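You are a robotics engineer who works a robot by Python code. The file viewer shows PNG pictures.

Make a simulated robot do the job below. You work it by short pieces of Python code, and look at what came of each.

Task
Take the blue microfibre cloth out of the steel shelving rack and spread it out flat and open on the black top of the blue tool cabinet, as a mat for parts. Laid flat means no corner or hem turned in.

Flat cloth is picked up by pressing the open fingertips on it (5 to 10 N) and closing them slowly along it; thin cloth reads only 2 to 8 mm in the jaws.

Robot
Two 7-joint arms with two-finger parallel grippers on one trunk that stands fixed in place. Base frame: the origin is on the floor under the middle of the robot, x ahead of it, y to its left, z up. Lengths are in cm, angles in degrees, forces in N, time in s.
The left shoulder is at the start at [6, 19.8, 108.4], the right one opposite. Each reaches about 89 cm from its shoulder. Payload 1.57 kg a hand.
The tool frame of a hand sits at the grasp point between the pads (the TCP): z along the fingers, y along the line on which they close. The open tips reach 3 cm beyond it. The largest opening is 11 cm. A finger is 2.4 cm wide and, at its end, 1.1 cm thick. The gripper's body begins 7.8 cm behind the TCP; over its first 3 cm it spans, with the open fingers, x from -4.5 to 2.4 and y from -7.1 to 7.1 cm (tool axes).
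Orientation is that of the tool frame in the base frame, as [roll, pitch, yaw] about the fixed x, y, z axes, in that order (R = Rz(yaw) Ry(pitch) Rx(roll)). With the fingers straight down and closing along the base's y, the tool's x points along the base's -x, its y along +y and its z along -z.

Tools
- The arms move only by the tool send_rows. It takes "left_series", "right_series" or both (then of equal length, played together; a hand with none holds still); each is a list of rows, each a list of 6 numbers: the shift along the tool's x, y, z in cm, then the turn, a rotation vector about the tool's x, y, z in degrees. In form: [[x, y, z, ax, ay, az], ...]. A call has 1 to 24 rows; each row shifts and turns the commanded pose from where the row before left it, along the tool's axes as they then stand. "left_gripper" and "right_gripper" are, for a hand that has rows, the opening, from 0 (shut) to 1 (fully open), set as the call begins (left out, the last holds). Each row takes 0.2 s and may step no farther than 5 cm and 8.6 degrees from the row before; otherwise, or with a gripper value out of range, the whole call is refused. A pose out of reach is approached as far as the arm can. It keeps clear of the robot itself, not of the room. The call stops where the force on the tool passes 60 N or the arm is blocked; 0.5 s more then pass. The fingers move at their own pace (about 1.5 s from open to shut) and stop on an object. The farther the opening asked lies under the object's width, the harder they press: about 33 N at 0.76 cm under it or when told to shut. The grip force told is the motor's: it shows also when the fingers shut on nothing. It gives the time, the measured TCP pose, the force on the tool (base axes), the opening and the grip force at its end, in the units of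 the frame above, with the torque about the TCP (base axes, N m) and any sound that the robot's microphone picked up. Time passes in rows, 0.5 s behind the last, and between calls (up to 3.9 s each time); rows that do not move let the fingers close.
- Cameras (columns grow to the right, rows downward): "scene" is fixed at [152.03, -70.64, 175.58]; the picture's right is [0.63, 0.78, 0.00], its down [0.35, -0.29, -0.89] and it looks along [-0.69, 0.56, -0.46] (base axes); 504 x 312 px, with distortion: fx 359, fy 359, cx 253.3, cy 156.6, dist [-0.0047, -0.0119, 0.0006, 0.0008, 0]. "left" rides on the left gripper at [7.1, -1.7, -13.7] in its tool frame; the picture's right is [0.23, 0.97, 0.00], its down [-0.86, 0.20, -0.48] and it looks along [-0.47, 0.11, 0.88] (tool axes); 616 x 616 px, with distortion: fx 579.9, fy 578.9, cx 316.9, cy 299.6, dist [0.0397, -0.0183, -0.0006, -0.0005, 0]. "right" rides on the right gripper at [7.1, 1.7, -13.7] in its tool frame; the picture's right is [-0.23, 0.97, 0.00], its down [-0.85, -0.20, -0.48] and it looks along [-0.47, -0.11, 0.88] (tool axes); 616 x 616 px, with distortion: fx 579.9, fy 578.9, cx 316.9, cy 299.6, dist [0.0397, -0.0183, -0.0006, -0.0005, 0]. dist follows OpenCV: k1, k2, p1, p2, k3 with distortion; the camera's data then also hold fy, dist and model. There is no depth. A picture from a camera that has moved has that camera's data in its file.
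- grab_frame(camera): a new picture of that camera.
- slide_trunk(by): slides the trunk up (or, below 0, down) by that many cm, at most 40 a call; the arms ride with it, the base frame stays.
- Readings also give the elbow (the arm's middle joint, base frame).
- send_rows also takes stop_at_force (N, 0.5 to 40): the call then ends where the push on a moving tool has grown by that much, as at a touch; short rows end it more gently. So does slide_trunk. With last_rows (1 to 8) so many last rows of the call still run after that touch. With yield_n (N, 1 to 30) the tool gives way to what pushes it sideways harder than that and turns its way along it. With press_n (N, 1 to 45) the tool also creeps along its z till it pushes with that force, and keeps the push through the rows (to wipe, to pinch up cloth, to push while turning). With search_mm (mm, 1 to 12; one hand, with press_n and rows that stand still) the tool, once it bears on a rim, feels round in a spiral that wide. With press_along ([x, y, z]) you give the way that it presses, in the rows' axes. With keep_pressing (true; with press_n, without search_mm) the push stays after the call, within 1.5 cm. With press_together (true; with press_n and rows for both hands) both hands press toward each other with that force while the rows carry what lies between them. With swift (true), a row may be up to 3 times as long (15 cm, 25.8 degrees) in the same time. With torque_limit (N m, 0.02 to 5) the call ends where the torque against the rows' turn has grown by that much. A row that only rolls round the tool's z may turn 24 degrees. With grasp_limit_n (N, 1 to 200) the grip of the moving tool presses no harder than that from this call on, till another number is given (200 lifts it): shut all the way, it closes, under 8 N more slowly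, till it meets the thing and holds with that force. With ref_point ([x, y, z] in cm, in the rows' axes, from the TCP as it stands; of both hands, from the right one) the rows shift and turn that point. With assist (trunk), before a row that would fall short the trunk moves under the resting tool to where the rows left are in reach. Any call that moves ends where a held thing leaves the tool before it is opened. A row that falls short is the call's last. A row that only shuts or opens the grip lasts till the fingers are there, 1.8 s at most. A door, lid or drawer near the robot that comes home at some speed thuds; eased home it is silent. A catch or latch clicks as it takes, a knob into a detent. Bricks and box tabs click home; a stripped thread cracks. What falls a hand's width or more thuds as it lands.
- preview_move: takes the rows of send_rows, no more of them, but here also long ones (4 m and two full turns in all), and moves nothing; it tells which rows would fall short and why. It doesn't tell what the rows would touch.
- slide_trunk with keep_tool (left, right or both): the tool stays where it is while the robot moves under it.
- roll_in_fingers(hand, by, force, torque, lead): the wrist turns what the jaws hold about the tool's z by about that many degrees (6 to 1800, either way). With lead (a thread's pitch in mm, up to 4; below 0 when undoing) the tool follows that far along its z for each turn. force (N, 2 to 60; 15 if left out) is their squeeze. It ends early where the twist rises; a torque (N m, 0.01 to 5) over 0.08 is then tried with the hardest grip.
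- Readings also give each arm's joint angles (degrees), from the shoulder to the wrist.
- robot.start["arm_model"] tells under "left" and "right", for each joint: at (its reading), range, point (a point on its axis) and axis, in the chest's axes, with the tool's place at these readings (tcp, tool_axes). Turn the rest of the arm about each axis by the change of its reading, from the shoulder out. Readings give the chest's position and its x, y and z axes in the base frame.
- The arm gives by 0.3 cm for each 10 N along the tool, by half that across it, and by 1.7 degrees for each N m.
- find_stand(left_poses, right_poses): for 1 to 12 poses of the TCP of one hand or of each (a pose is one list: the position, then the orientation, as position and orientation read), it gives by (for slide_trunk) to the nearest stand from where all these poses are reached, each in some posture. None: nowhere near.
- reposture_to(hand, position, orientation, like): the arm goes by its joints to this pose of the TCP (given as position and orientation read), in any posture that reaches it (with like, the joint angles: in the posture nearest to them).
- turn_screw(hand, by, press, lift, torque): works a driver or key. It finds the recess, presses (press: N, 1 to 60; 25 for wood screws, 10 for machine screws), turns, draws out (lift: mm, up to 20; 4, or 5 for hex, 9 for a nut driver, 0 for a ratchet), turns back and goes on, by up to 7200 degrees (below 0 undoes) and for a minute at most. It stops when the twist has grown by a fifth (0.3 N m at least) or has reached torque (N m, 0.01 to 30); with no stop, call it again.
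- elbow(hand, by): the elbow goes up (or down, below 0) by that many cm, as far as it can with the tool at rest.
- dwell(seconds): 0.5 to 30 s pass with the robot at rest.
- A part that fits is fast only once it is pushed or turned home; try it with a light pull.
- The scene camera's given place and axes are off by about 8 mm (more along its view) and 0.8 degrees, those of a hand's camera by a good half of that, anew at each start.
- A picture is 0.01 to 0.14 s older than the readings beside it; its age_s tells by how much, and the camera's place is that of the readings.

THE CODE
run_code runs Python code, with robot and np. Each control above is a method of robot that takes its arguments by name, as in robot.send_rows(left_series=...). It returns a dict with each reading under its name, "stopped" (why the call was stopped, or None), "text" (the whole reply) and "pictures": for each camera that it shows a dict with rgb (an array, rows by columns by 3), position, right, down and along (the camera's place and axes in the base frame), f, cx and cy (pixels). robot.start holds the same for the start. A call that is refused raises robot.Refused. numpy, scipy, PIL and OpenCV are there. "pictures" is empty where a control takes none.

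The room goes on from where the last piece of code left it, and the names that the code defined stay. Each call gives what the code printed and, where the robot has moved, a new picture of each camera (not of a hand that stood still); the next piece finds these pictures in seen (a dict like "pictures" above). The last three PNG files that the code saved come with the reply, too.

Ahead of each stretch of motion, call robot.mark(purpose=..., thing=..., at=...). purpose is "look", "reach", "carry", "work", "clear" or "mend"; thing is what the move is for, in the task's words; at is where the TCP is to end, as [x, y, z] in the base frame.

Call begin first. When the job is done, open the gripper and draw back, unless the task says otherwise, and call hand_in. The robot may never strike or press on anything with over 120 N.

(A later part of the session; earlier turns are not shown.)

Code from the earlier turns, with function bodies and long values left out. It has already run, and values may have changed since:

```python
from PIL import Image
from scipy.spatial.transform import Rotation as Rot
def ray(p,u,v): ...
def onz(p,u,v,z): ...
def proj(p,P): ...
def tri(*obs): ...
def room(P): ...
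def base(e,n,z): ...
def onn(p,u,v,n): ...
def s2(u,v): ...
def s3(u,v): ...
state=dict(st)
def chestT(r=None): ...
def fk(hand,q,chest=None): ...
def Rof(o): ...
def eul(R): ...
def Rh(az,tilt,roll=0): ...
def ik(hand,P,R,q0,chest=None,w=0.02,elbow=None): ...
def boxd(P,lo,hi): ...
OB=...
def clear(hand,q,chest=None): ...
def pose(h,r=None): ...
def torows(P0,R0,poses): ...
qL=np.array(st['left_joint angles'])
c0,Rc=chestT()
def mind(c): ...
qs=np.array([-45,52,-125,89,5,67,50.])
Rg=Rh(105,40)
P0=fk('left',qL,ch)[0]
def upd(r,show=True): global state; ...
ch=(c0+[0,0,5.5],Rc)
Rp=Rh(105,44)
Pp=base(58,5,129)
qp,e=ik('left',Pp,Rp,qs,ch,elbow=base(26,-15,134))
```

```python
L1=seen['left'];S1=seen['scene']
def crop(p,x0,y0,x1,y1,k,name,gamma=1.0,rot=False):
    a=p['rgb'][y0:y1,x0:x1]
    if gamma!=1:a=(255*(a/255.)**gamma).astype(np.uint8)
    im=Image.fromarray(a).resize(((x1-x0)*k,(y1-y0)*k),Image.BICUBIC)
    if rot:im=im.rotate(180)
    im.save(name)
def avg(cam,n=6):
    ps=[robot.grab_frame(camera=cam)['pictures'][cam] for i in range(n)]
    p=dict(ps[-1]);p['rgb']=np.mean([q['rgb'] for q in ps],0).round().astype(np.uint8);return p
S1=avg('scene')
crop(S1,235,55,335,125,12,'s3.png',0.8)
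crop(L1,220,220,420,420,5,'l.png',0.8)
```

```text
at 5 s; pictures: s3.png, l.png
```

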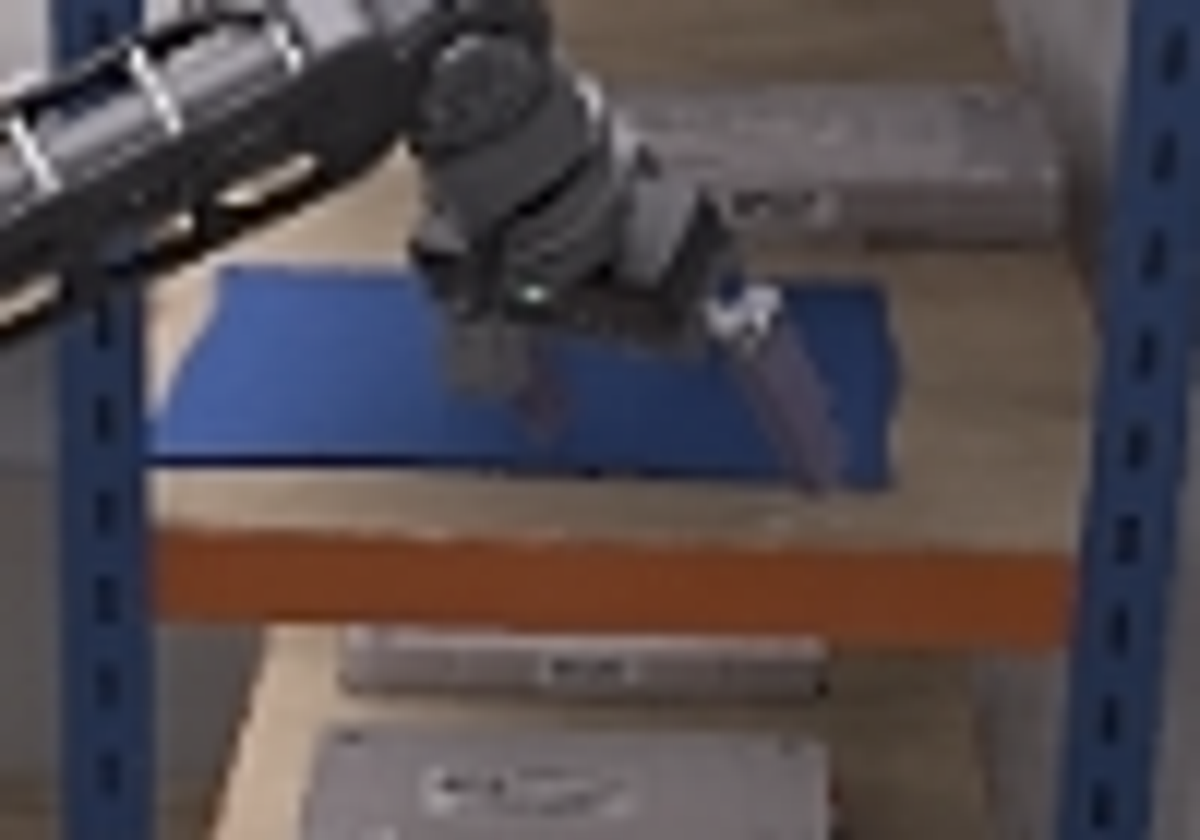

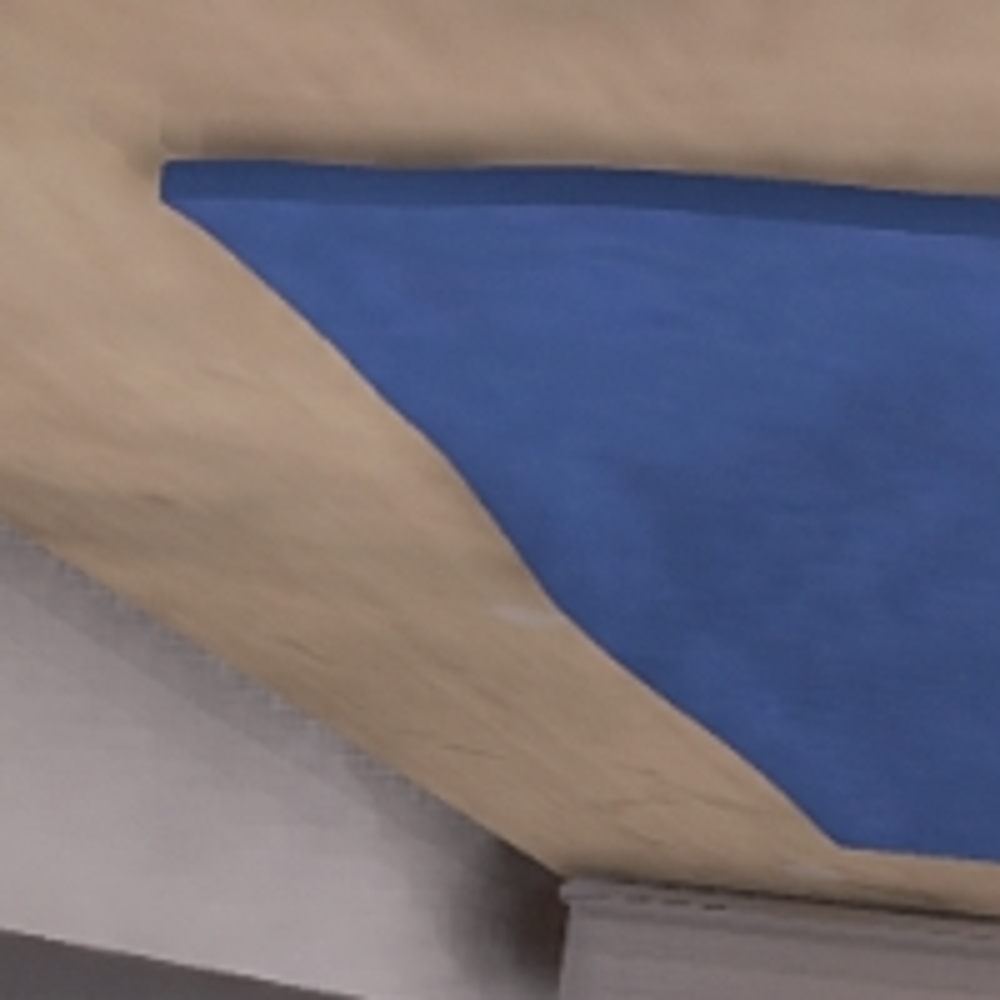

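```python
def l5(u,v):return 220+u/5-.5,220+v/5-.5
X,e=tri((L1,*l5(162,162)),(S1,*s3(890,491)));print('NR bottom',room(X),e)
X,e=tri((L1,*l5(838,848)),(S1,*s3(884,287)));print('FR top',room(X),e)
X,e=tri((L1,54,184),(S1,*s3(1078,556)));print('beam end',room(X),e)
for z in (119,119.5,120,120.5):
    print(z)
    for nm,uv in dict(NRb=l5(162,162),beam1=(54,184),beam2=(615,153),edge2=(615,261)).items():print('  ',nm,room(onz(L1,*uv,z)))
    for nm,uv in dict(NRt=l5(162,202),FR=l5(838,848),far2=(525,404)).items():print('  ',nm,room(onz(L1,*uv,z+.5)))
    for nm,uv in dict(NR=s3(890,491),NL=s3(145,468),FL=s3(220,266),FR=s3(884,287)).items():print('   S',nm,room(onz(S1,*uv,z+(.5 if nm[0]=='F' else 0))))
print(room(onn(L1,*l5(162,162),18.5)),room(onn(L1,*l5(162,202),18.5)))
print(room(onn(L1,615,153,11)),room(onn(L1,615,45,11)))
# fingertips in the scene picture
P,R=pose('left')
for s in (-1,1):print((proj(S1,P+R@[0,s*6,3])[0]+.5-[235,55])*12)
```

```text
NR bottom [ 67.82  17.1  121.43] [0.6425942045334903, 0.6425942045335201]
FR top [ 68.54  47.68 122.32] [1.0316992426226508, 1.0316992426226275]
beam end [ 74.9    9.56 121.24] [0.5829710167229285, 0.582971016722924]
119
   NRb [ 72.08  23.85 119.  ]
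   beam1 [ 80.38  13.89 119.  ]
   beam2 [ 50.29  14.64 119.  ]
   edge2 [ 49.48  25.65 119.  ]
   NRt [ 72.1   24.09 119.5 ]
   FR [ 74.01  67.98 119.5 ]
   far2 [ 56.42  69.78 119.5 ]
   S NR [ 68.08  22.78 119.  ]
   S NL [ 35.8  23.3 119. ]
   S FL [ 36.25  55.72 119.5 ]
   S FR [ 69.34  54.54 119.5 ]
119.5
   NRb [ 71.4   22.76 119.5 ]
   beam1 [ 79.43  13.14 119.5 ]
   beam2 [ 50.34  13.86 119.5 ]
   edge2 [ 49.56  24.51 119.5 ]
   NRt [ 71.4   22.96 120.  ]
   FR [ 73.24  65.32 120.  ]
   far2 [ 56.27  67.05 120.  ]
   S NR [ 67.97  21.18 119.5 ]
   S NL [ 35.97  21.7  119.5 ]
   S FL [ 36.41  53.81 120.  ]
   S FR [ 69.21  52.64 120.  ]
120
   NRb [ 70.72  21.67 120.  ]
   beam1 [ 78.47  12.39 120.  ]
   beam2 [ 50.4   13.08 120.  ]
   edge2 [ 49.65  23.36 120.  ]
   NRt [ 70.7   21.83 120.5 ]
   FR [ 72.47  62.66 120.5 ]
   far2 [ 56.11  64.33 120.5 ]
   S NR [ 67.85  19.58 120.  ]
   S NL [ 36.14  20.09 120.  ]
   S FL [ 36.58  51.9  120.5 ]
   S FR [ 69.09  50.74 120.5 ]
120.5
   NRb [ 70.05  20.59 120.5 ]
   beam1 [ 77.51  11.64 120.5 ]
   beam2 [ 50.45  12.31 120.5 ]
   edge2 [ 49.73  22.21 120.5 ]
   NRt [ 70.   20.7 121. ]
   FR [ 71.7  60.  121. ]
   far2 [ 55.95  61.61 121.  ]
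   S NR [ 67.74  17.98 120.5 ]
   S NL [ 36.31  18.49 120.5 ]
   S FL [ 36.75  49.99 121.  ]
   S FR [ 68.96  48.84 121.  ]
[ 68.74  18.5  121.46] [ 68.63  18.5  121.97]
[ 50.55  11.   121.34] [ 50.57  11.   116.76]
[828.57 444.65]
[562.36 391.67]
at 5 s; pictures: none, as the robot has not moved
```

```python
from scipy.spatial.transform import Slerp
OB['shelf']=([33.5,10,117],[79,128,121.6]);OB['top']=([33.5,10,154],[79,128,160])
def line(P0,R0,P1,R1,n,ease=True):
    sl=Slerp([0,1],Rot.from_matrix([R0,R1]));out=[]
    for i in range(1,n+1):
        s=i/n
        if ease:s=0.5*s+0.5*(3*s*s-2*s**3)
        out.append((P0+(P1-P0)*s,sl(s).as_matrix()))
    return out
Rg=Rh(100,40)
C=base(64.5,21.1,122.0);Pg=C-Rg@[1,0,3]
Ph=Pg+[0,0,3.5]
P,R=pose('left')
path=line(P,R,Ph,Rg,10,False)
print(room(Pg),robot.preview_move(left_series=torows(P,R,path))['text'])
robot.mark(purpose='reach',thing='blue microfibre cloth',at=[float(x) for x in Ph])
r=upd(robot.send_rows(left_series=torows(P,R,path[:5]),left_gripper=0.46))
print(clear('left',np.array(state['left_joint angles'])))
```

```text
[ 63.82  20.16 124.94] every row is in reach
t: 6.3
left_position: [33.47, 52.45, 128.67]
left_orientation: [179.9, 42.0, -77.6]
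left_ft_force: [0.3, 0.0, -0.4]
left_wrist_torque: [0.03, -0.01, 0.04]
left_opening: 5.02
left_finger_force: 0.0
left_joint angles: [-56.9, 58.4, -130.8, 96.8, 13.5, 67.0, 38.5]
left_elbow: [21.84, 7.95, 137.44]
right_position: [43.37, -19.83, 114.0]
right_orientation: [180.0, -0.2, -179.9]
right_ft_force: [-0.5, -0.2, 0.1]
right_wrist_torque: [0.01, 0.0, -0.02]
right_opening: 10.99
right_finger_force: 0.0
right_joint angles: [-15.9, 3.2, -3.3, 105.8, -19.9, 76.4, 18.2]
right_elbow: [11.35, -29.2, 142.9]
left joints allow a turn about the tool's z of: [250.0, -150.0]
trunk travel left (down, up): [-58.7, 0.3]
chest position: [0.19, -0.03, 113.84]
chest axes: [[1.0, 0.0, -0.0012], [0.0, 1.0, 0.0], [0.0012, 0.0, 1.0]]
{'upper': ('postL', 9.6), 'fore': ('top', 8.1), 'wrist': ('top', 8.1), 'body': ('postR', 10.2), 'cam': ('shelf', 13.3)}
at 6 s; pictures: scene, left
```

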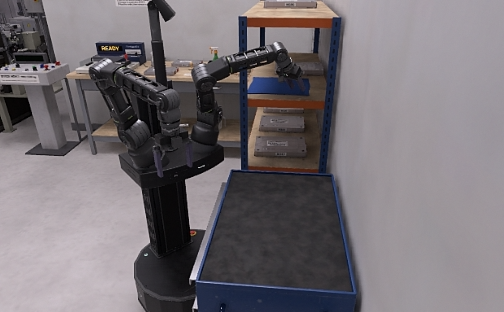

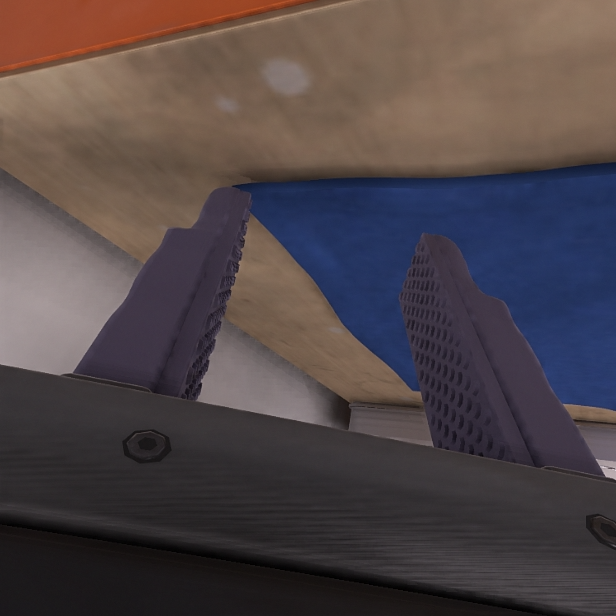

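```python
L2=seen['left']
X,e=tri((L1,300.5,199.5),(L2,286,77));print('spot',room(X),e)
X,e=tri((L1,256,209.5),(L2,227,104));print('spot2',room(X),e)
X,e=tri((L1,*l5(162,162)),(L2,232,184));print('NRb',room(X),e)
X,e=tri((L1,*l5(838,848)),(L2,411,390));print('FR',room(X),e)
crop(L2,180,130,330,280,6,'l.png',0.7)
q=np.array(state['left_joint angles'])
for el in (base(20,-5,141),base(22,-8,139),base(20,0,143),base(20,4,143)):
    q2,e=ik('left',Pg,Rg,q,elbow=el);print(q2.round(0),fk('left',q2)[2][3],clear('left',q2))
q2,e=ik('left',Pg,Rg,q);print('min change',q2.round(0),fk('left',q2)[2][3],clear('left',q2))
P,R=pose('left')
for y in (-2.5,2.5):
    for x in (-1.2,0,1.2):print(y,x,proj(L2,P+R@[x,y,3]))
```

```text
spot [ 62.49  11.37 122.31] [0.049430193795111224, 0.04943019379511308]
spot2 [ 64.92  11.93 122.39] [0.03286662543117007, 0.032866625431158626]
NRb [ 67.11  15.86 122.68] [0.014166696604314391, 0.014166696604323932]
FR [ 68.21  47.52 123.34] [0.10579129005678063, 0.10579129005677355]
[ -58.   44. -128.  100.    3.   55.   39.] [ 18.94  13.77 141.4 ] {'upper': ('shelf', 8.9), 'fore': ('postL', 3.4), 'wrist': ('top', 5.7), 'body': ('postR', 6.4), 'cam': ('shelf', 6.6)}
[ -51.   50. -129.  100.   15.   56.   31.] [ 22.01  12.77 139.48] {'upper': ('shelf', 8.8), 'fore': ('postL', 4.8), 'wrist': ('top', 5.7), 'body': ('postR', 6.4), 'cam': ('shelf', 6.6)}
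[ -67.   36. -127.  100.  -11.   56.   50.] [ 14.97  15.8  143.29] {'upper': ('postL', 9.0), 'fore': ('postL', 1.4), 'wrist': ('top', 5.7), 'body': ('postR', 6.4), 'cam': ('shelf', 6.6)}
[ -76.   30. -129.  100.  -22.   58.   59.] [ 12.    17.86 144.23] {'upper': ('postL', 8.4), 'fore': ('postL', -0.4), 'wrist': ('top', 5.7), 'body': ('postR', 6.4), 'cam': ('shelf', 6.6)}
min change [ -52.   49. -129.  100.   13.   56.   32.] [ 21.52  12.89 139.82] {'upper': ('shelf', 8.8), 'fore': ('postL', 4.6), 'wrist': ('top', 5.7), 'body': ('postR', 6.4), 'cam': ('shelf', 6.6)}
-2.5 -1.2 [[231.   261.72]]
-2.5 0 [[237.15 226.88]]
-2.5 1.2 [[243.69 189.66]]
2.5 -1.2 [[384.1  293.48]]
2.5 0 [[394.86 260.69]]
2.5 1.2 [[406.34 225.75]]
at 6 s; pictures: l.png
```

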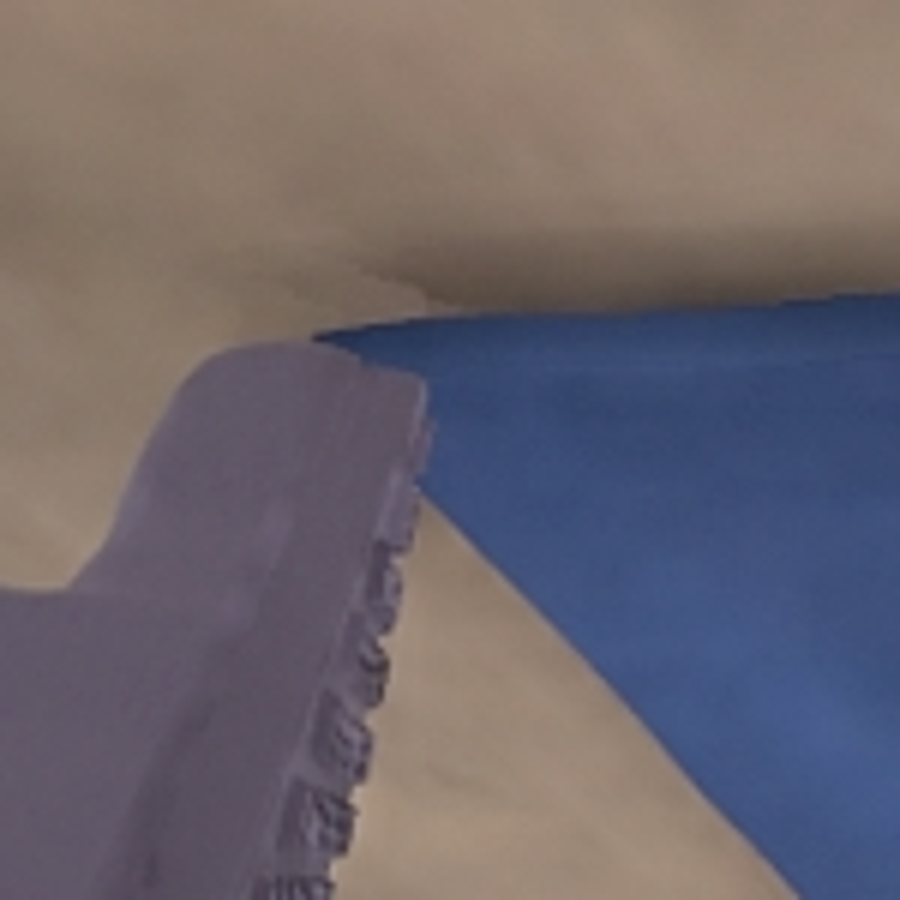

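```python
zs=122.35
for nm,uv in dict(NRb=l5(162,162),beam1=(54,184),beam2=(615,153),edge2=(615,261)).items():print('  ',nm,room(onz(L1,*uv,zs)))
for uv in ((251,212),(320,290),(345,330),(411,390)):print(room(onz(L2,*uv,zs+.5)))
for uv in ((300,179),(450,177),(615,163)):print(room(onz(L2,*uv,zs)))
OB.update(postL=([33.5,8.3,0],[37.7,12.9,161]),postR=([74.2,8.3,0],[79,12.9,161]),top=([33.5,8.5,155.5],[79,128,161]),shelf=([33.5,8.5,118],[79,128,zs]))
Rg=Rh(102,40)
C=base(63.8,19.7,zs+.5);Pg=C-Rg@[1.1,0,3]
Ph=Pg+[0,0,1.2]
P,R=pose('left')
q2,e=ik('left',Ph,Rg,q);print(room(Pg),clear('left',q2))
path=line(P,R,Ph,Rg,7)
robot.mark(purpose='reach',thing='blue microfibre cloth',at=[float(x) for x in Pg])
r=upd(robot.send_rows(left_series=torows(P,R,path)))
print(clear('left',np.array(state['left_joint angles'])))
```

```text
NRb [ 67.54  16.57 122.35]
   beam1 [ 73.97   8.86 122.35]
   beam2 [ 50.66   9.43 122.35]
   edge2 [ 50.03  17.97 122.35]
[ 67.31  17.75 122.85]
[ 67.81  26.31 122.85]
[ 68.95  33.13 122.85]
[ 68.94  49.68 122.85]
[ 64.5   16.49 122.35]
[ 58.93  17.35 122.35]
[ 53.76  17.5  122.35]
[ 63.19  18.8  125.86] {'upper': ('postL', 8.4), 'fore': ('postL', 3.9), 'wrist': ('top', 5.2), 'body': ('postR', 6.3), 'cam': ('shelf', 7.9)}
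t: 8.9
left_position: [30.28, 58.56, 127.07]
left_orientation: [-179.8, 39.8, -77.9]
left_ft_force: [1.1, 0.6, -0.7]
left_wrist_torque: [0.02, 0.01, 0.01]
left_opening: 5.02
left_finger_force: 0.1
left_joint angles: [-52.6, 50.1, -130.5, 96.9, 12.9, 61.2, 33.6]
left_elbow: [21.42, 12.18, 139.6]
right_position: [43.36, -19.82, 114.01]
right_orientation: [180.0, -0.2, -179.9]
right_ft_force: [-0.4, 0.1, 0.0]
right_wrist_torque: [0.01, -0.02, 0.03]
right_opening: 10.99
right_finger_force: 0.0
right_joint angles: [-15.9, 3.2, -3.3, 105.8, -19.9, 76.4, 18.2]
right_elbow: [11.35, -29.2, 142.9]
left joints allow a turn about the tool's z of: [240.0, -160.0]
trunk travel left (down, up): [-58.7, 0.3]
chest position: [0.19, -0.02, 113.84]
chest axes: [[1.0, 0.0, -0.0012], [0.0, 1.0, -0.0001], [0.0012, 0.0001, 1.0]]
{'upper': ('postL', 8.4), 'fore': ('postL', 3.5), 'wrist': ('top', 4.9), 'body': ('postR', 6.6), 'cam': ('shelf', 8.0)}
at 9 s; pictures: scene, left
```

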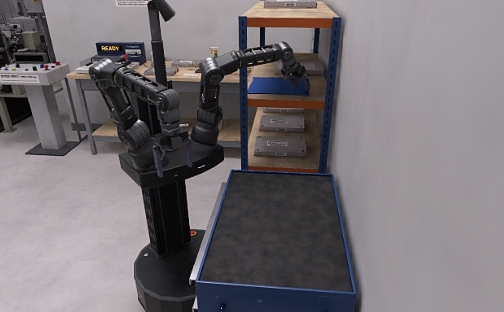

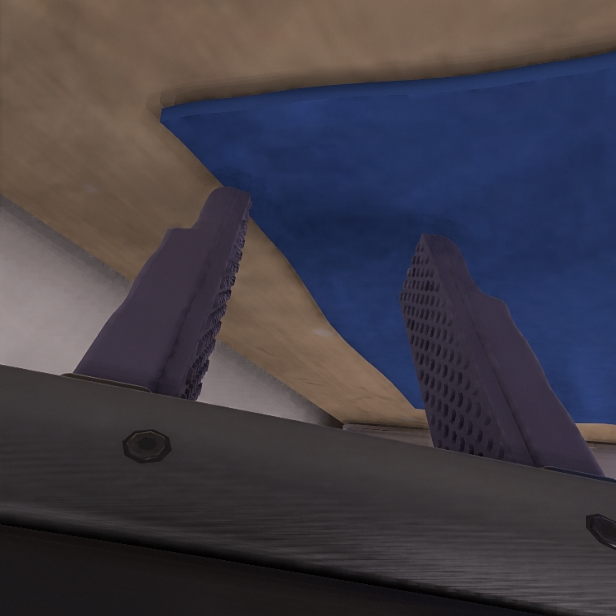

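```python
L3=seen['left']
X,e=tri((L1,*l5(162,162)),(L3,162,109));print('NRb',room(X),e)
X,e=tri((L1,*l5(162,202)),(L3,160,121));print('NRt',room(X),e)
P,R=pose('left')
from PIL import ImageDraw
im=Image.fromarray((255*(L3['rgb']/255.)**.7).astype(np.uint8)).resize((1232,1232));d=ImageDraw.Draw(im)
for y in (-3.6,-2.5,2.5,3.6):
    t=P+R@[1.1,y,3];print(room(t))
    for z,c in ((t[2],'yellow'),(zs+.5,'red')):
        u,v=(proj(L3,[t[0],t[1],z])[0]+[11,5])*2;d.ellipse([u-4,v-4,u+4,v+4],fill=c)
im.save('l.png')
```

```text
NRb [ 67.21  16.02 122.61] [0.013801828129169406, 0.013801828129172392]
NRt [ 67.07  15.95 123.1 ] [0.01810489752203584, 0.018104897522067367]
[ 66.72  17.89 124.07]
[ 65.81  18.5  124.07]
[ 61.66  21.29 124.05]
[ 60.75  21.9  124.05]
at 9 s; pictures: l.png
```

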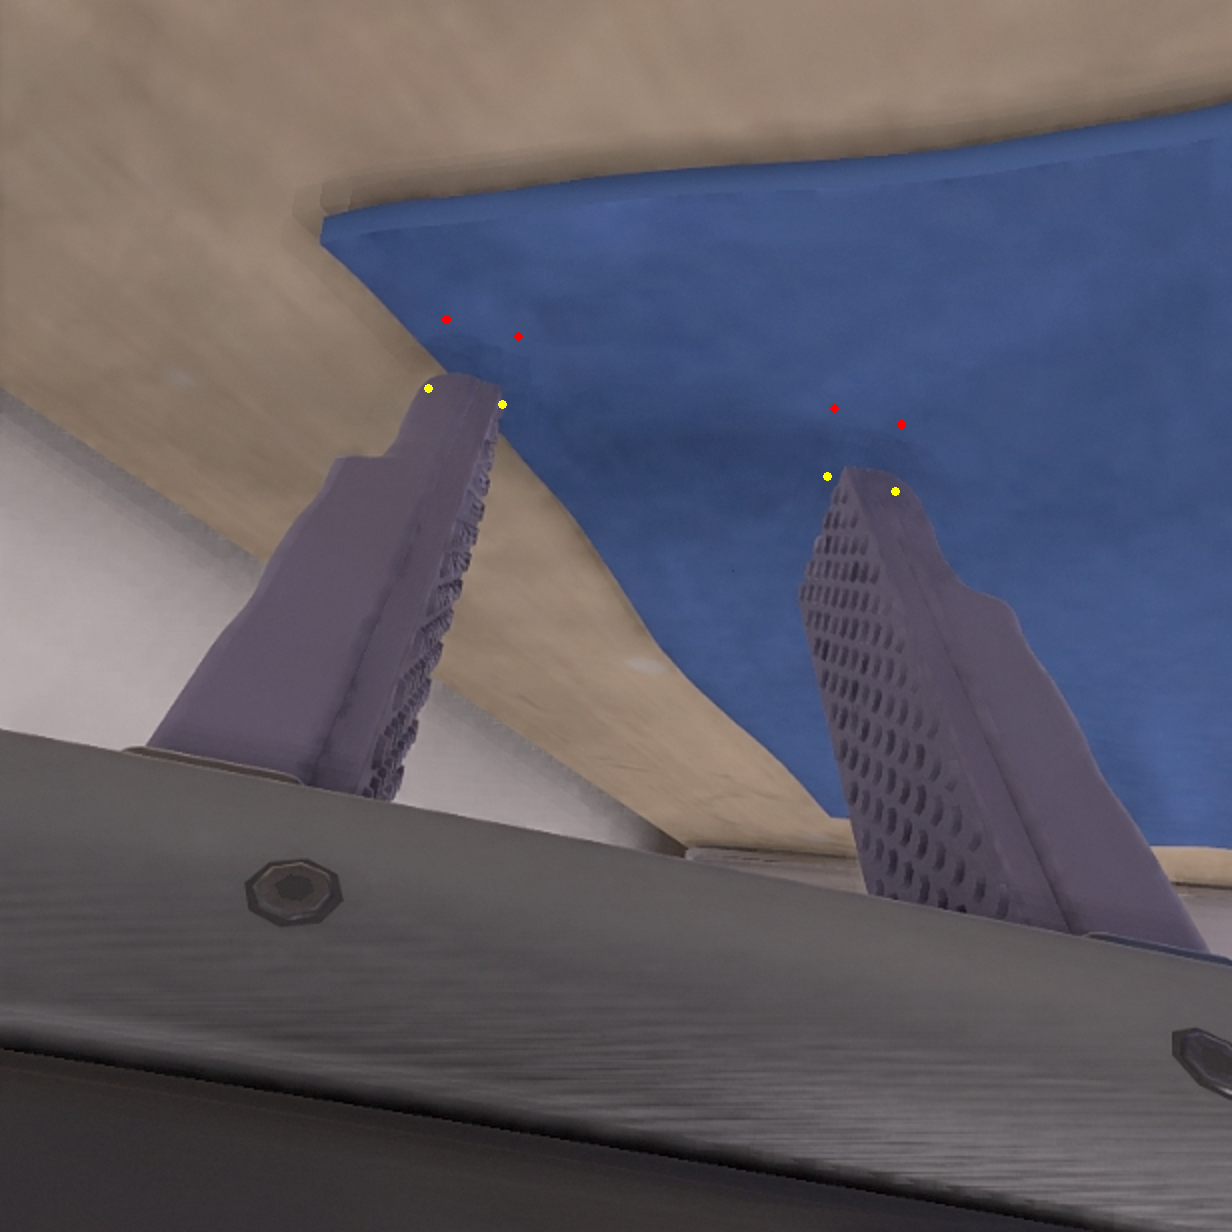

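```python
P,R=pose('left')
down=[float(x) for x in R.T@[0,0,-1]]
robot.mark(purpose='work',thing='blue microfibre cloth',at=[float(x) for x in P+base(-.3,-.3,-1.4)])
rows=torows(P,R,line(P,R,P+base(-.3,-.3,-.6),R,2))+[[0]*6]*6
r=upd(robot.send_rows(left_series=rows,press_n=7,press_along=down))
```

```text
t: 10.6
left_position: [30.27, 58.0, 125.56]
left_orientation: [-179.9, 40.2, -77.9]
left_ft_force: [0.0, 2.2, 7.4]
left_mean force: [0.17, 0.65, 4.37]
left_wrist_torque: [0.1, 0.06, 0.01]
left_opening: 5.02
left_finger_force: 0.1
left_joint angles: [-53.2, 51.7, -129.8, 100.3, 13.4, 58.7, 34.3]
left_elbow: [21.83, 11.28, 139.26]
right_position: [43.37, -19.85, 113.98]
right_orientation: [180.0, -0.2, -179.9]
right_ft_force: [0.0, 0.5, -0.5]
right_mean force: [-0.01, 0.16, -0.03]
right_wrist_torque: [0.0, 0.0, 0.0]
right_opening: 10.99
right_finger_force: 0.0
right_joint angles: [-15.9, 3.3, -3.3, 105.8, -19.9, 76.4, 18.2]
right_elbow: [11.35, -29.2, 142.9]
left joints allow a turn about the tool's z of: [250.0, -160.0]
trunk travel left (down, up): [-58.7, 0.3]
chest position: [0.02, 0.0, 113.74]
chest axes: [[1.0, 0.0, -0.001], [0.0, 1.0, 0.0002], [0.001, -0.0002, 1.0]]
at 11 s; pictures: scene, left
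```

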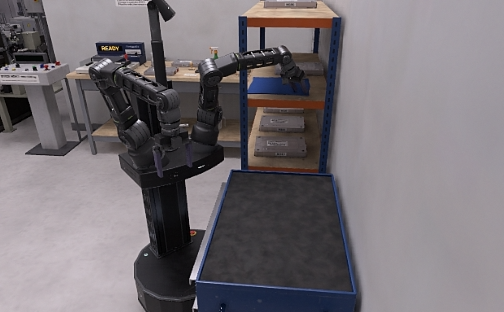

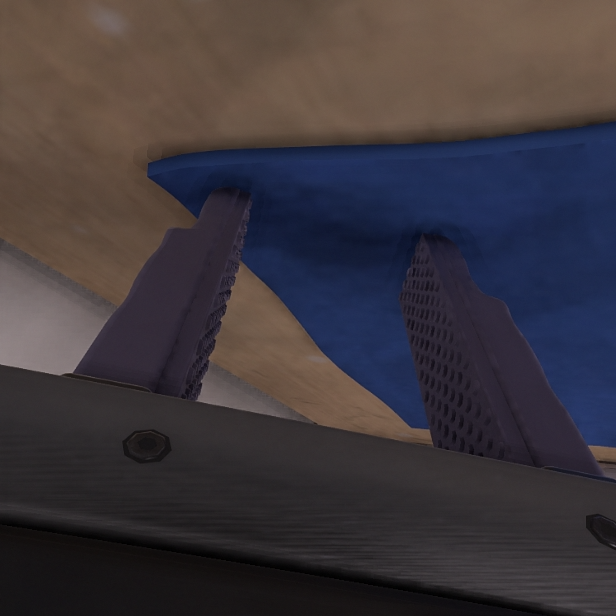

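```python
pics=[]
for g,n in ((0.32,2),(0.18,2),(0.0,5)):
    r=upd(robot.send_rows(left_series=[[0]*6]*n,left_gripper=g,press_n=7,press_along=down),False)
    print(g,r['left_position'],r['left_ft_force'],r['left_opening'],r['left_finger_force'],r['stopped'])
    pics.append(r['pictures'].get('left',{}).get('rgb'))
Image.fromarray(np.hstack([(255*(p[80:420,100:520]/255.)**.7).astype(np.uint8) for p in pics if p is not None])).save('l.png')
```

```text
0.32 [30.26, 57.97, 125.57] [0.7, 0.6, 5.9] 3.45 0.4 None
0.18 [30.26, 57.97, 125.57] [1.1, 0.5, 5.8] 2.29 0.1 None
0.0 [30.27, 57.97, 125.57] [1.0, -1.4, 5.9] 0.42 32.9 None
Traceback (most recent call last):
  File "code16", line 7, in <module>
    Image.fromarray(np.hstack([(255*(p[80:420,100:520]/255.)**.7).astype(np.uint8) for p in pics if p is not None])).save('l.png')
                    ~~~~~~~~~^^^^^^^^^^^^^^^^^^^^^^^^^^^^^^^^^^^^^^^^^^^^^^^^^^^^^^^^^^^^^^^^^^^^^^^^^^^^^^^^^^^^^^
ValueError: need at least one array to concatenate
at 16 s; pictures: scene, left
```

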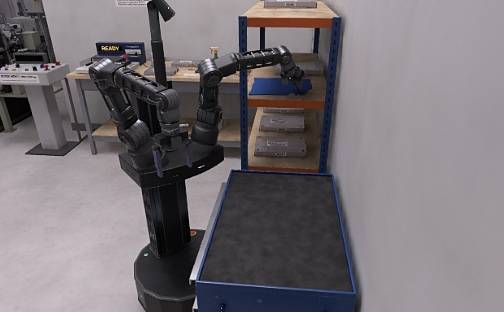

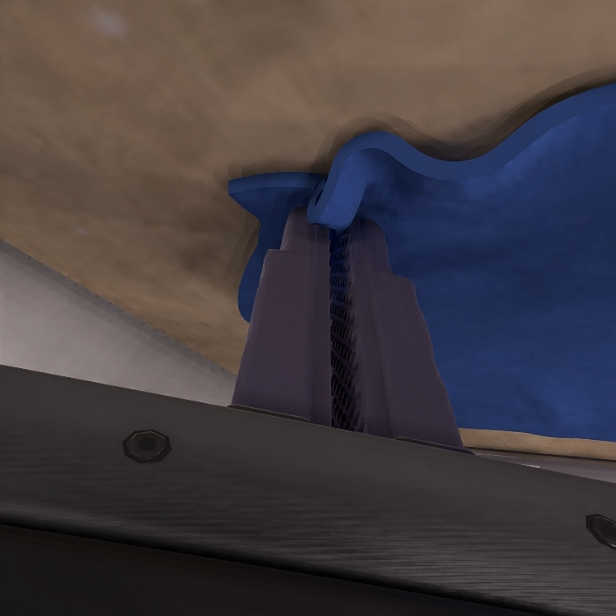

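```python
from scipy.interpolate import CubicSpline
from scipy.spatial.transform import RotationSpline
def smooth(keys,n,ts=None,ease=True):
    Ps=np.array([k[0] for k in keys]);Rs=Rot.from_matrix([k[1] for k in keys])
    if ts is None:
        d=np.linalg.norm(np.diff(Ps,axis=0),axis=1);a=np.degrees((Rs[:-1].inv()*Rs[1:]).magnitude())
        ts=np.r_[0,np.cumsum(np.maximum(d,a*.5)+.5)]
    ts=np.array(ts,float)/ts[-1]
    from scipy.interpolate import PchipInterpolator
    cs=PchipInterpolator(ts,Ps);rs=RotationSpline(ts,Rs);out=[]
    for i in range(1,n+1):
        s=i/n
        if ease:s=0.4*s+0.6*(3*s*s-2*s**3)
        out.append((cs(s),rs(s).as_matrix()))
    return out
def sim(hand,path,verbose=True):
    q=np.array(state[hand+'_joint angles'],float);w=[]
    for i,(P_,R_) in enumerate(path):
        q,e=ik(hand,P_,R_,q);c=clear(hand,q);k=min(c,key=lambda k:c[k][1])
        if verbose and (i%3==2 or i==len(path)-1):print(i,room(P_).round(0),q.round(0),round(e,1),fk(hand,q)[2][3].round(0),k,c[k])
    return q
P,R=pose('left');print(room(P))
keys=[(P,R),(P+base(-.3,-2,1.8),R),(base(62.5,7,129),Rh(93,46)),(base(62,-3,131),Rh(75,55))]
path=smooth(keys,16)
sim('left',path)
rows=torows(P,R,path)
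pv=robot.preview_move(left_series=rows);print(pv['text'])
if 'every row' in pv['text']:
    robot.mark(purpose='carry',thing='blue microfibre cloth',at=[float(x) for x in keys[-1][0]])
    r=upd(robot.send_rows(left_series=rows))
```

```text
[ 62.7   18.6  125.57]
2 [ 62.  17. 127.] [ -54.   53. -130.   97.   13.   63.   35.] 0.0 [ 22.  11. 139.] fore ('postL', 5.1)
5 [ 62.  12. 128.] [ -56.   57. -129.   96.   14.   65.   37.] 0.0 [ 22.   9. 138.] fore ('postL', 7.9)
8 [ 62.   6. 129.] [ -61.   62. -127.   97.   15.   62.   37.] 0.0 [ 21.   5. 137.] upper ('postL', 9.7)
11 [ 62.   1. 130.] [ -68.   65. -126.   99.   15.   58.   35.] 0.0 [ 19.   2. 136.] upper ('postL', 9.7)
14 [ 62.  -2. 131.] [ -72.   67. -125.  101.   16.   54.   33.] 0.0 [ 17.   1. 136.] upper ('postL', 9.7)
15 [ 62.  -3. 131.] [ -72.   67. -125.  101.   16.   53.   33.] 0.0 [ 17.   1. 135.] upper ('postL', 9.7)
every row is in reach
t: 20.1
left_position: [45.36, 42.56, 130.72]
left_orientation: [-179.6, 54.7, -104.6]
left_ft_force: [-0.8, 0.1, 0.1]
left_wrist_torque: [-0.01, 0.02, 0.11]
left_opening: 0.42
left_finger_force: 33.2
left_joint angles: [-72.7, 67.1, -125.1, 101.7, 15.6, 52.9, 33.2]
left_elbow: [16.95, 0.5, 135.45]
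right_position: [43.37, -19.88, 114.0]
right_orientation: [180.0, -0.2, -179.9]
right_ft_force: [-0.4, -0.7, 0.2]
right_wrist_torque: [0.0, 0.0, 0.0]
right_opening: 10.99
right_finger_force: 0.1
right_joint angles: [-15.9, 3.2, -3.3, 105.8, -19.9, 76.4, 18.2]
right_elbow: [11.35, -29.2, 142.9]
left joints allow a turn about the tool's z of: [260.0, -160.0]
trunk travel left (down, up): [-58.7, 0.3]
chest position: [0.06, -0.03, 113.74]
chest axes: [[1.0, 0.0, -0.0013], [0.0, 1.0, 0.0004], [0.0013, -0.0004, 1.0]]
at 20 s; pictures: scene, left
```

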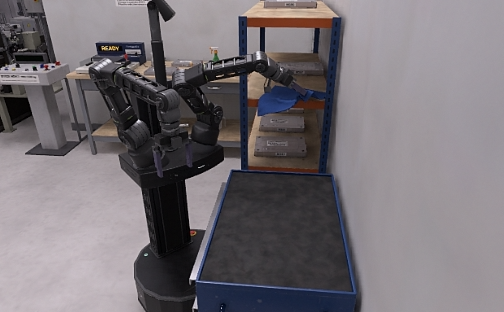

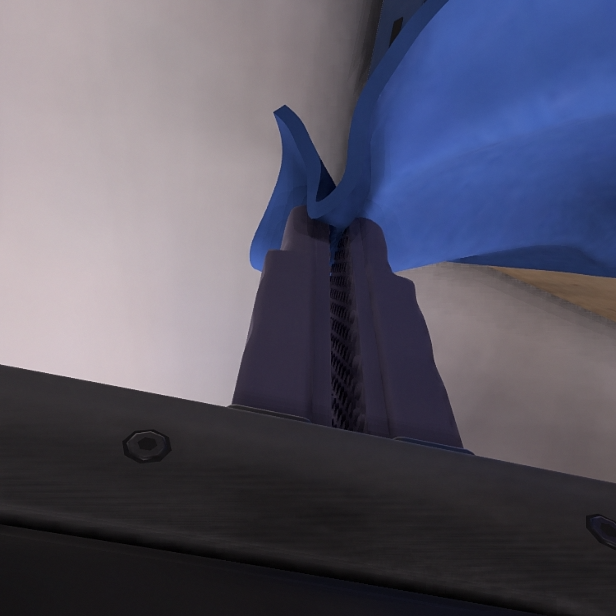

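```python
S4=avg('scene');crop(S4,235,55,335,135,12,'s3.png',0.7)
```

```text
at 20 s; pictures: s3.png
```

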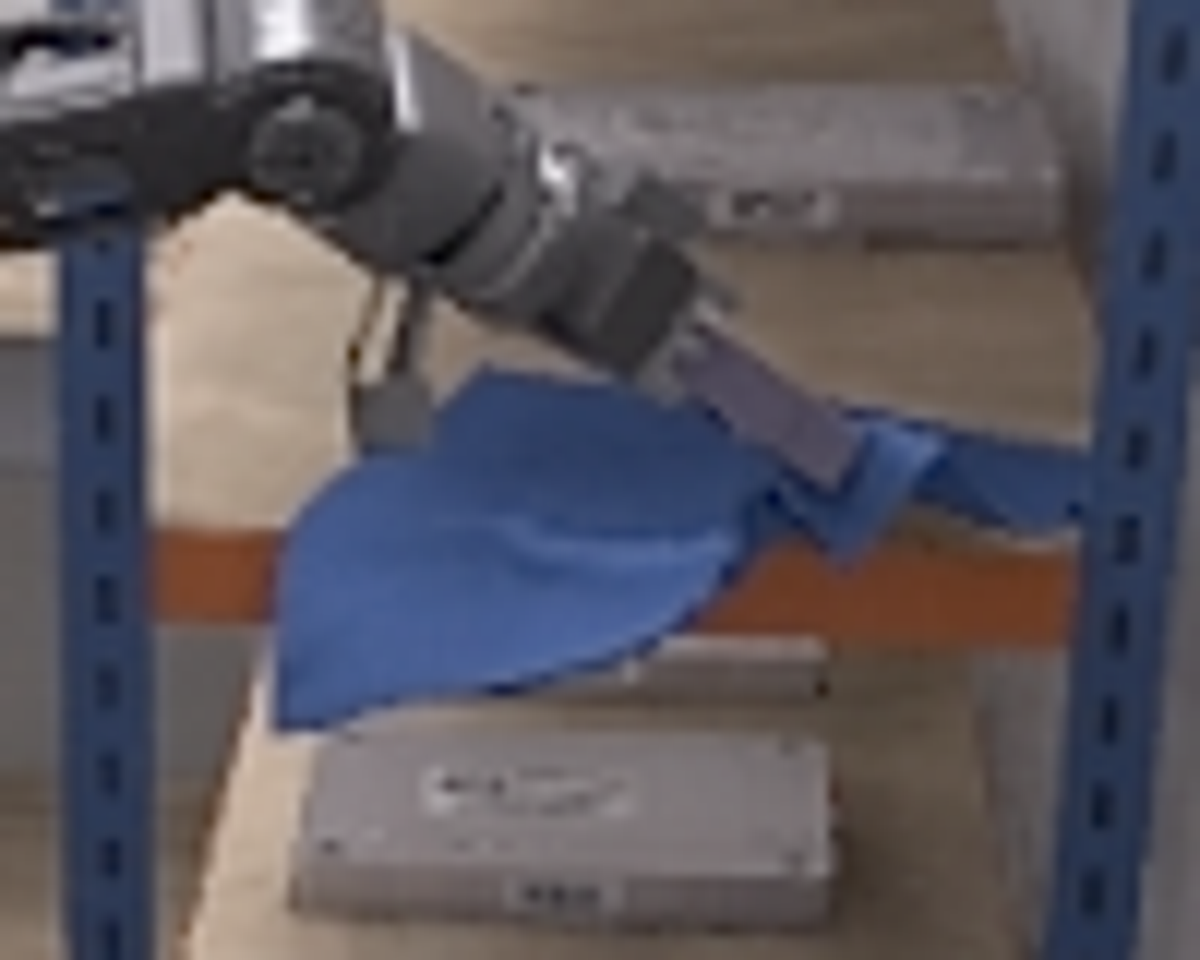

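```python
P,R=pose('left')
keys=[(P,R),(base(60,-13,136),Rh(62,61)),(base(61,-25,141),Rh(50,64))]
path=smooth(keys,18)
sim('left',path)
rows=torows(P,R,path)
pv=robot.preview_move(left_series=rows);print(pv['text'])
if 'every row' in pv['text']:
    robot.mark(purpose='carry',thing='blue microfibre cloth',at=[float(x) for x in keys[-1][0]])
    r=upd(robot.send_rows(left_series=rows))
    S5=avg('scene');crop(S5,235,35,335,185,7,'s3.png',0.7)
```

```text
2 [ 61.  -5. 132.] [ -75.   68. -125.  100.   16.   53.   33.] 0.0 [ 16.   0. 135.] upper ('postL', 9.7)
5 [ 60.  -9. 134.] [ -77.   69. -124.   98.   16.   53.   32.] 0.0 [ 15.  -1. 135.] upper ('postL', 9.7)
8 [ 60. -14. 136.] [ -78.   69. -123.   93.   16.   53.   31.] 0.0 [ 14.  -1. 135.] upper ('postL', 9.7)
11 [ 60. -18. 138.] [ -77.   68. -120.   86.   17.   55.   31.] 0.0 [ 15.  -0. 135.] upper ('postL', 9.7)
14 [ 60. -22. 140.] [ -74.   66. -117.   78.   18.   56.   31.] 0.0 [ 17.   1. 136.] upper ('postL', 9.7)
17 [ 61. -25. 141.] [ -71.   65. -115.   72.   19.   57.   31.] 0.0 [ 18.   1. 136.] upper ('postL', 9.7)
every row is in reach
t: 24.4
left_position: [60.28, 26.43, 141.09]
left_orientation: [179.7, 64.1, -130.1]
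left_ft_force: [0.3, 0.3, -1.1]
left_wrist_torque: [-0.01, 0.02, 0.12]
left_opening: 0.41
left_finger_force: 32.9
left_joint angles: [-71.9, 64.8, -115.2, 72.5, 17.7, 57.1, 31.8]
left_elbow: [17.55, 1.65, 135.99]
right_position: [43.38, -19.97, 114.07]
right_orientation: [180.0, -0.2, -179.9]
right_ft_force: [0.3, -0.3, -0.4]
right_wrist_torque: [-0.02, -0.01, 0.01]
right_opening: 10.99
right_finger_force: 0.0
right_joint angles: [-15.9, 3.1, -3.3, 105.9, -19.9, 76.4, 18.3]
right_elbow: [11.13, -29.37, 143.02]
left joints allow a turn about the tool's z of: [240.0, -160.0]
trunk travel left (down, up): [-58.7, 0.3]
chest position: [0.15, -0.12, 113.85]
chest axes: [[1.0, 0.0, -0.0015], [0.0, 1.0, 0.0006], [0.0015, -0.0006, 1.0]]
at 27 s; pictures: scene, left, s3.png
```

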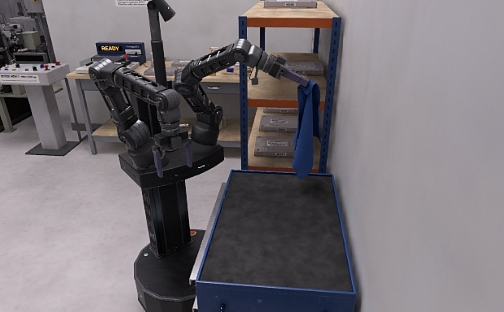

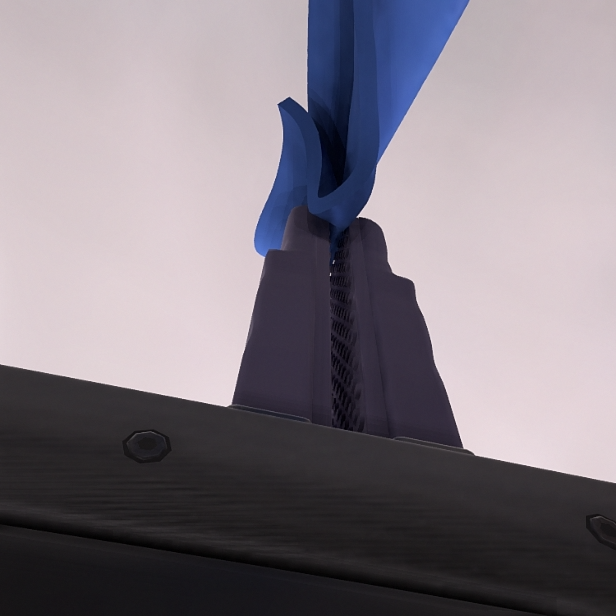

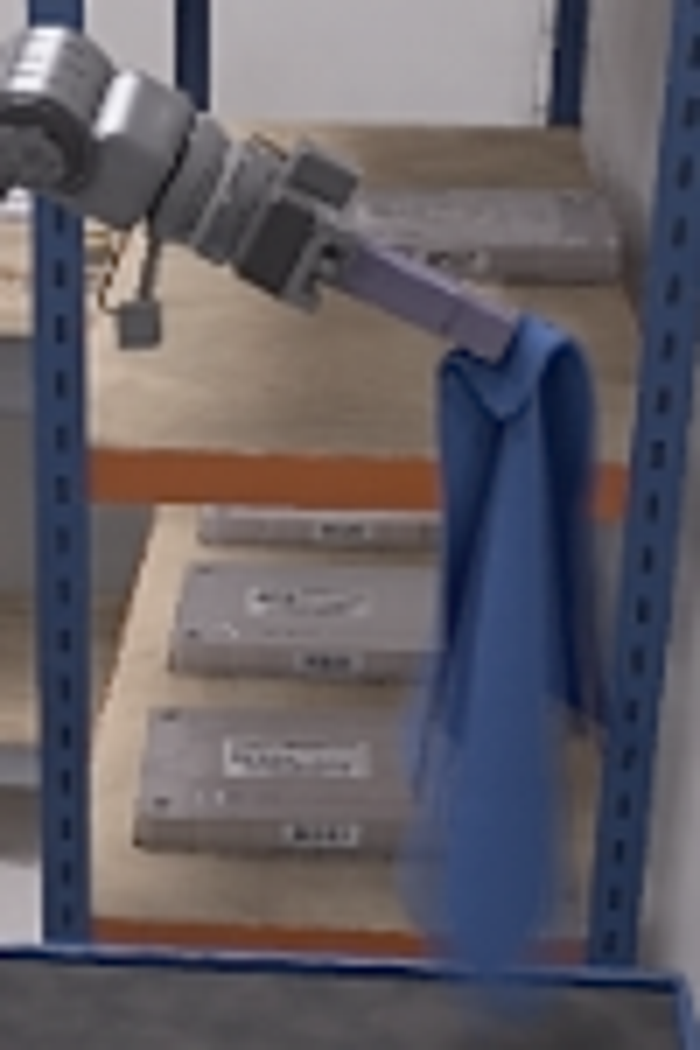

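```python
ps=[robot.grab_frame(camera='scene') for i in range(6)]
print([p.get('t') for p in ps])
Image.fromarray(np.hstack([(255*(p['pictures']['scene']['rgb'][70:190,285:330]/255.)**.65).astype(np.uint8) for p in ps])).resize((45*6*6,120*6),Image.BICUBIC).save('s3.png')
```

```text
[None, None, None, None, None, None]
at 34 s; pictures: s3.png
```

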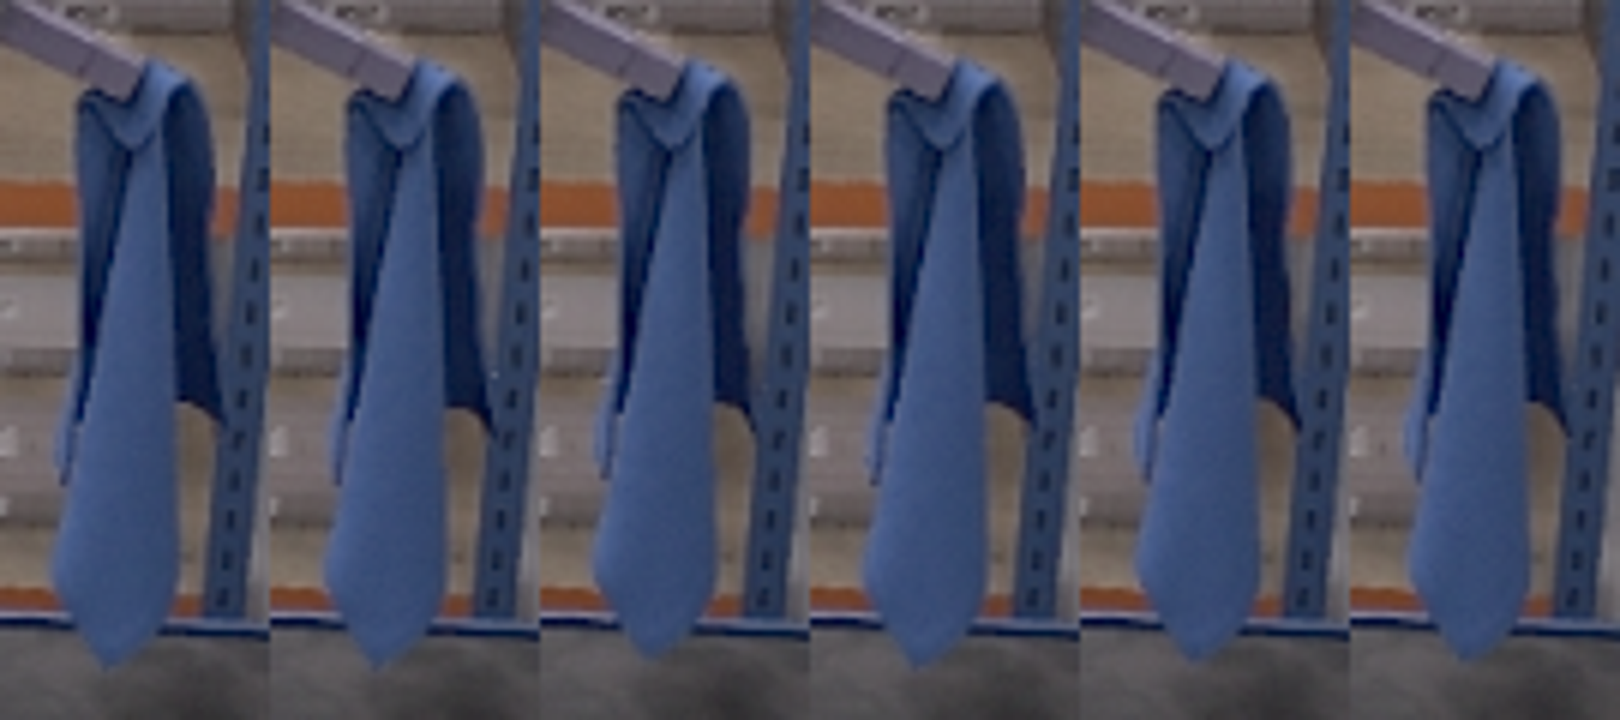

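```python
S5=avg('scene')
P,R=pose('right')
Pr=base(44,-43,112);Rr=Rh(90,80)
path=smooth([(P,R),(Pr,Rr)],20)
sim('right',path)
rows=torows(P,R,path)
print(np.abs(np.array(rows)).max(0),np.linalg.norm(np.array(rows)[:,3:],axis=1).max())
pv=robot.preview_move(right_series=rows);print(pv['text'])
if 'every row' in pv['text']:
    robot.mark(purpose='reach',thing='second corner of the blue microfibre cloth',at=[float(x) for x in Pr])
    r=upd(robot.send_rows(right_series=rows,right_gripper=0.5))
```

```text
2 [ 19. -45. 114.] [-15.   2.  -3. 107. -15.  69.   9.] 0.0 [ 11. -29. 143.] body ('cab', 27.2)
5 [ 23. -45. 114.] [-13.   2.  -4. 110.  -5.  56. -10.] 0.0 [ 11. -30. 143.] body ('cab', 26.3)
8 [ 28. -44. 113.] [ -8.   6.  -4. 110.  17.  47. -42.] 0.0 [ 13. -30. 143.] body ('cab', 22.8)
11 [ 34. -44. 113.] [  1.  16.   2. 106.  42.  48. -79.] 0.0 [ 18. -30. 141.] body ('cab', 19.6)
14 [ 39. -43. 112.] [   8.   29.    8.   96.   53.   57. -102.] 0.0 [ 24. -31. 137.] cam ('cab', 15.2)
17 [ 42. -43. 112.] [  10.   43.   12.   82.   54.   66. -113.] 0.0 [ 29. -30. 132.] cam ('cab', 10.7)
19 [ 44. -43. 112.] [  10.   49.   14.   74.   54.   70. -116.] 0.0 [ 31. -29. 129.] cam ('cab', 9.4)
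[1.38 0.88 1.4  4.   4.02 4.78] 7.4219806903125916
every row is in reach
t: 42.9
left_position: [60.25, 26.45, 141.09]
left_orientation: [179.8, 64.1, -129.9]
left_ft_force: [0.9, -0.1, -1.2]
left_wrist_torque: [-0.05, -0.05, 0.12]
left_opening: 0.41
left_finger_force: 33.3
left_joint angles: [-72.2, 64.8, -115.3, 72.8, 17.6, 57.0, 31.7]
left_elbow: [17.47, 1.36, 136.06]
right_position: [61.4, 1.75, 112.11]
right_orientation: [-180.0, 80.2, -90.2]
right_ft_force: [-0.2, -0.4, 0.2]
right_wrist_torque: [-0.05, 0.02, 0.02]
right_opening: 5.48
right_finger_force: 0.1
right_joint angles: [9.0, 47.7, 12.1, 75.8, 55.7, 70.5, -117.1]
right_elbow: [31.02, -28.82, 129.91]
right joints allow a turn about the tool's z of: [290.0, -60.0]
trunk travel left (down, up): [-58.7, 0.3]
chest position: [0.2, -0.01, 113.8]
chest axes: [[1.0, 0.0, -0.0021], [0.0, 1.0, 0.0005], [0.0021, -0.0005, 1.0]]
at 43 s; pictures: scene, right
```

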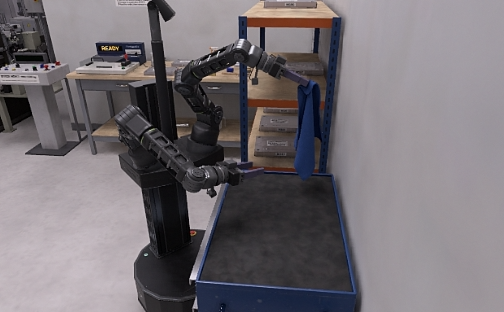

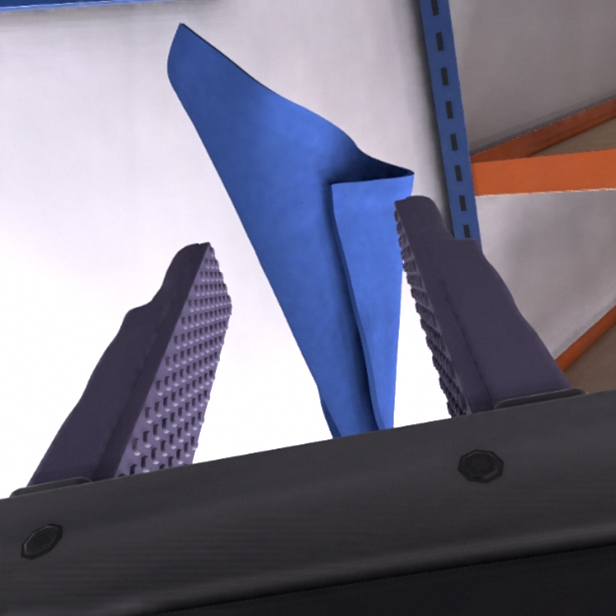

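```python
R1=avg('right',3);S6=avg('scene')
crop(R1,240,110,450,440,4,'r.png',0.9)
crop(S6,280,75,335,190,10,'s3.png',0.65)
for cam,h,p in (('scene','left',S6),('scene','right',S6)):
    P,R=pose(h)
    print(h,[(proj(p,P+R@[x,y,3])[0]+.5-[280,75])*10 for x in (-1.2,1.2) for y in (-1.3,)])
P,R=pose('right')
for y in (-2.74,2.74):
    for x in (-1.1,1.1):print(y,x,proj(R1,P+R@[x,y,3]))
```

```text
left [array([295.03,  34.93]), array([262.7 ,  92.19])]
right [array([-202.52,  886.41]), array([-211.44,  945.69])]
-2.74 -1.1 [[242.58 297.92]]
-2.74 1.1 [[221.83 236.28]]
2.74 -1.1 [[410.61 262.94]]
2.74 1.1 [[399.35 197.03]]
at 43 s; pictures: r.png, s3.png
```

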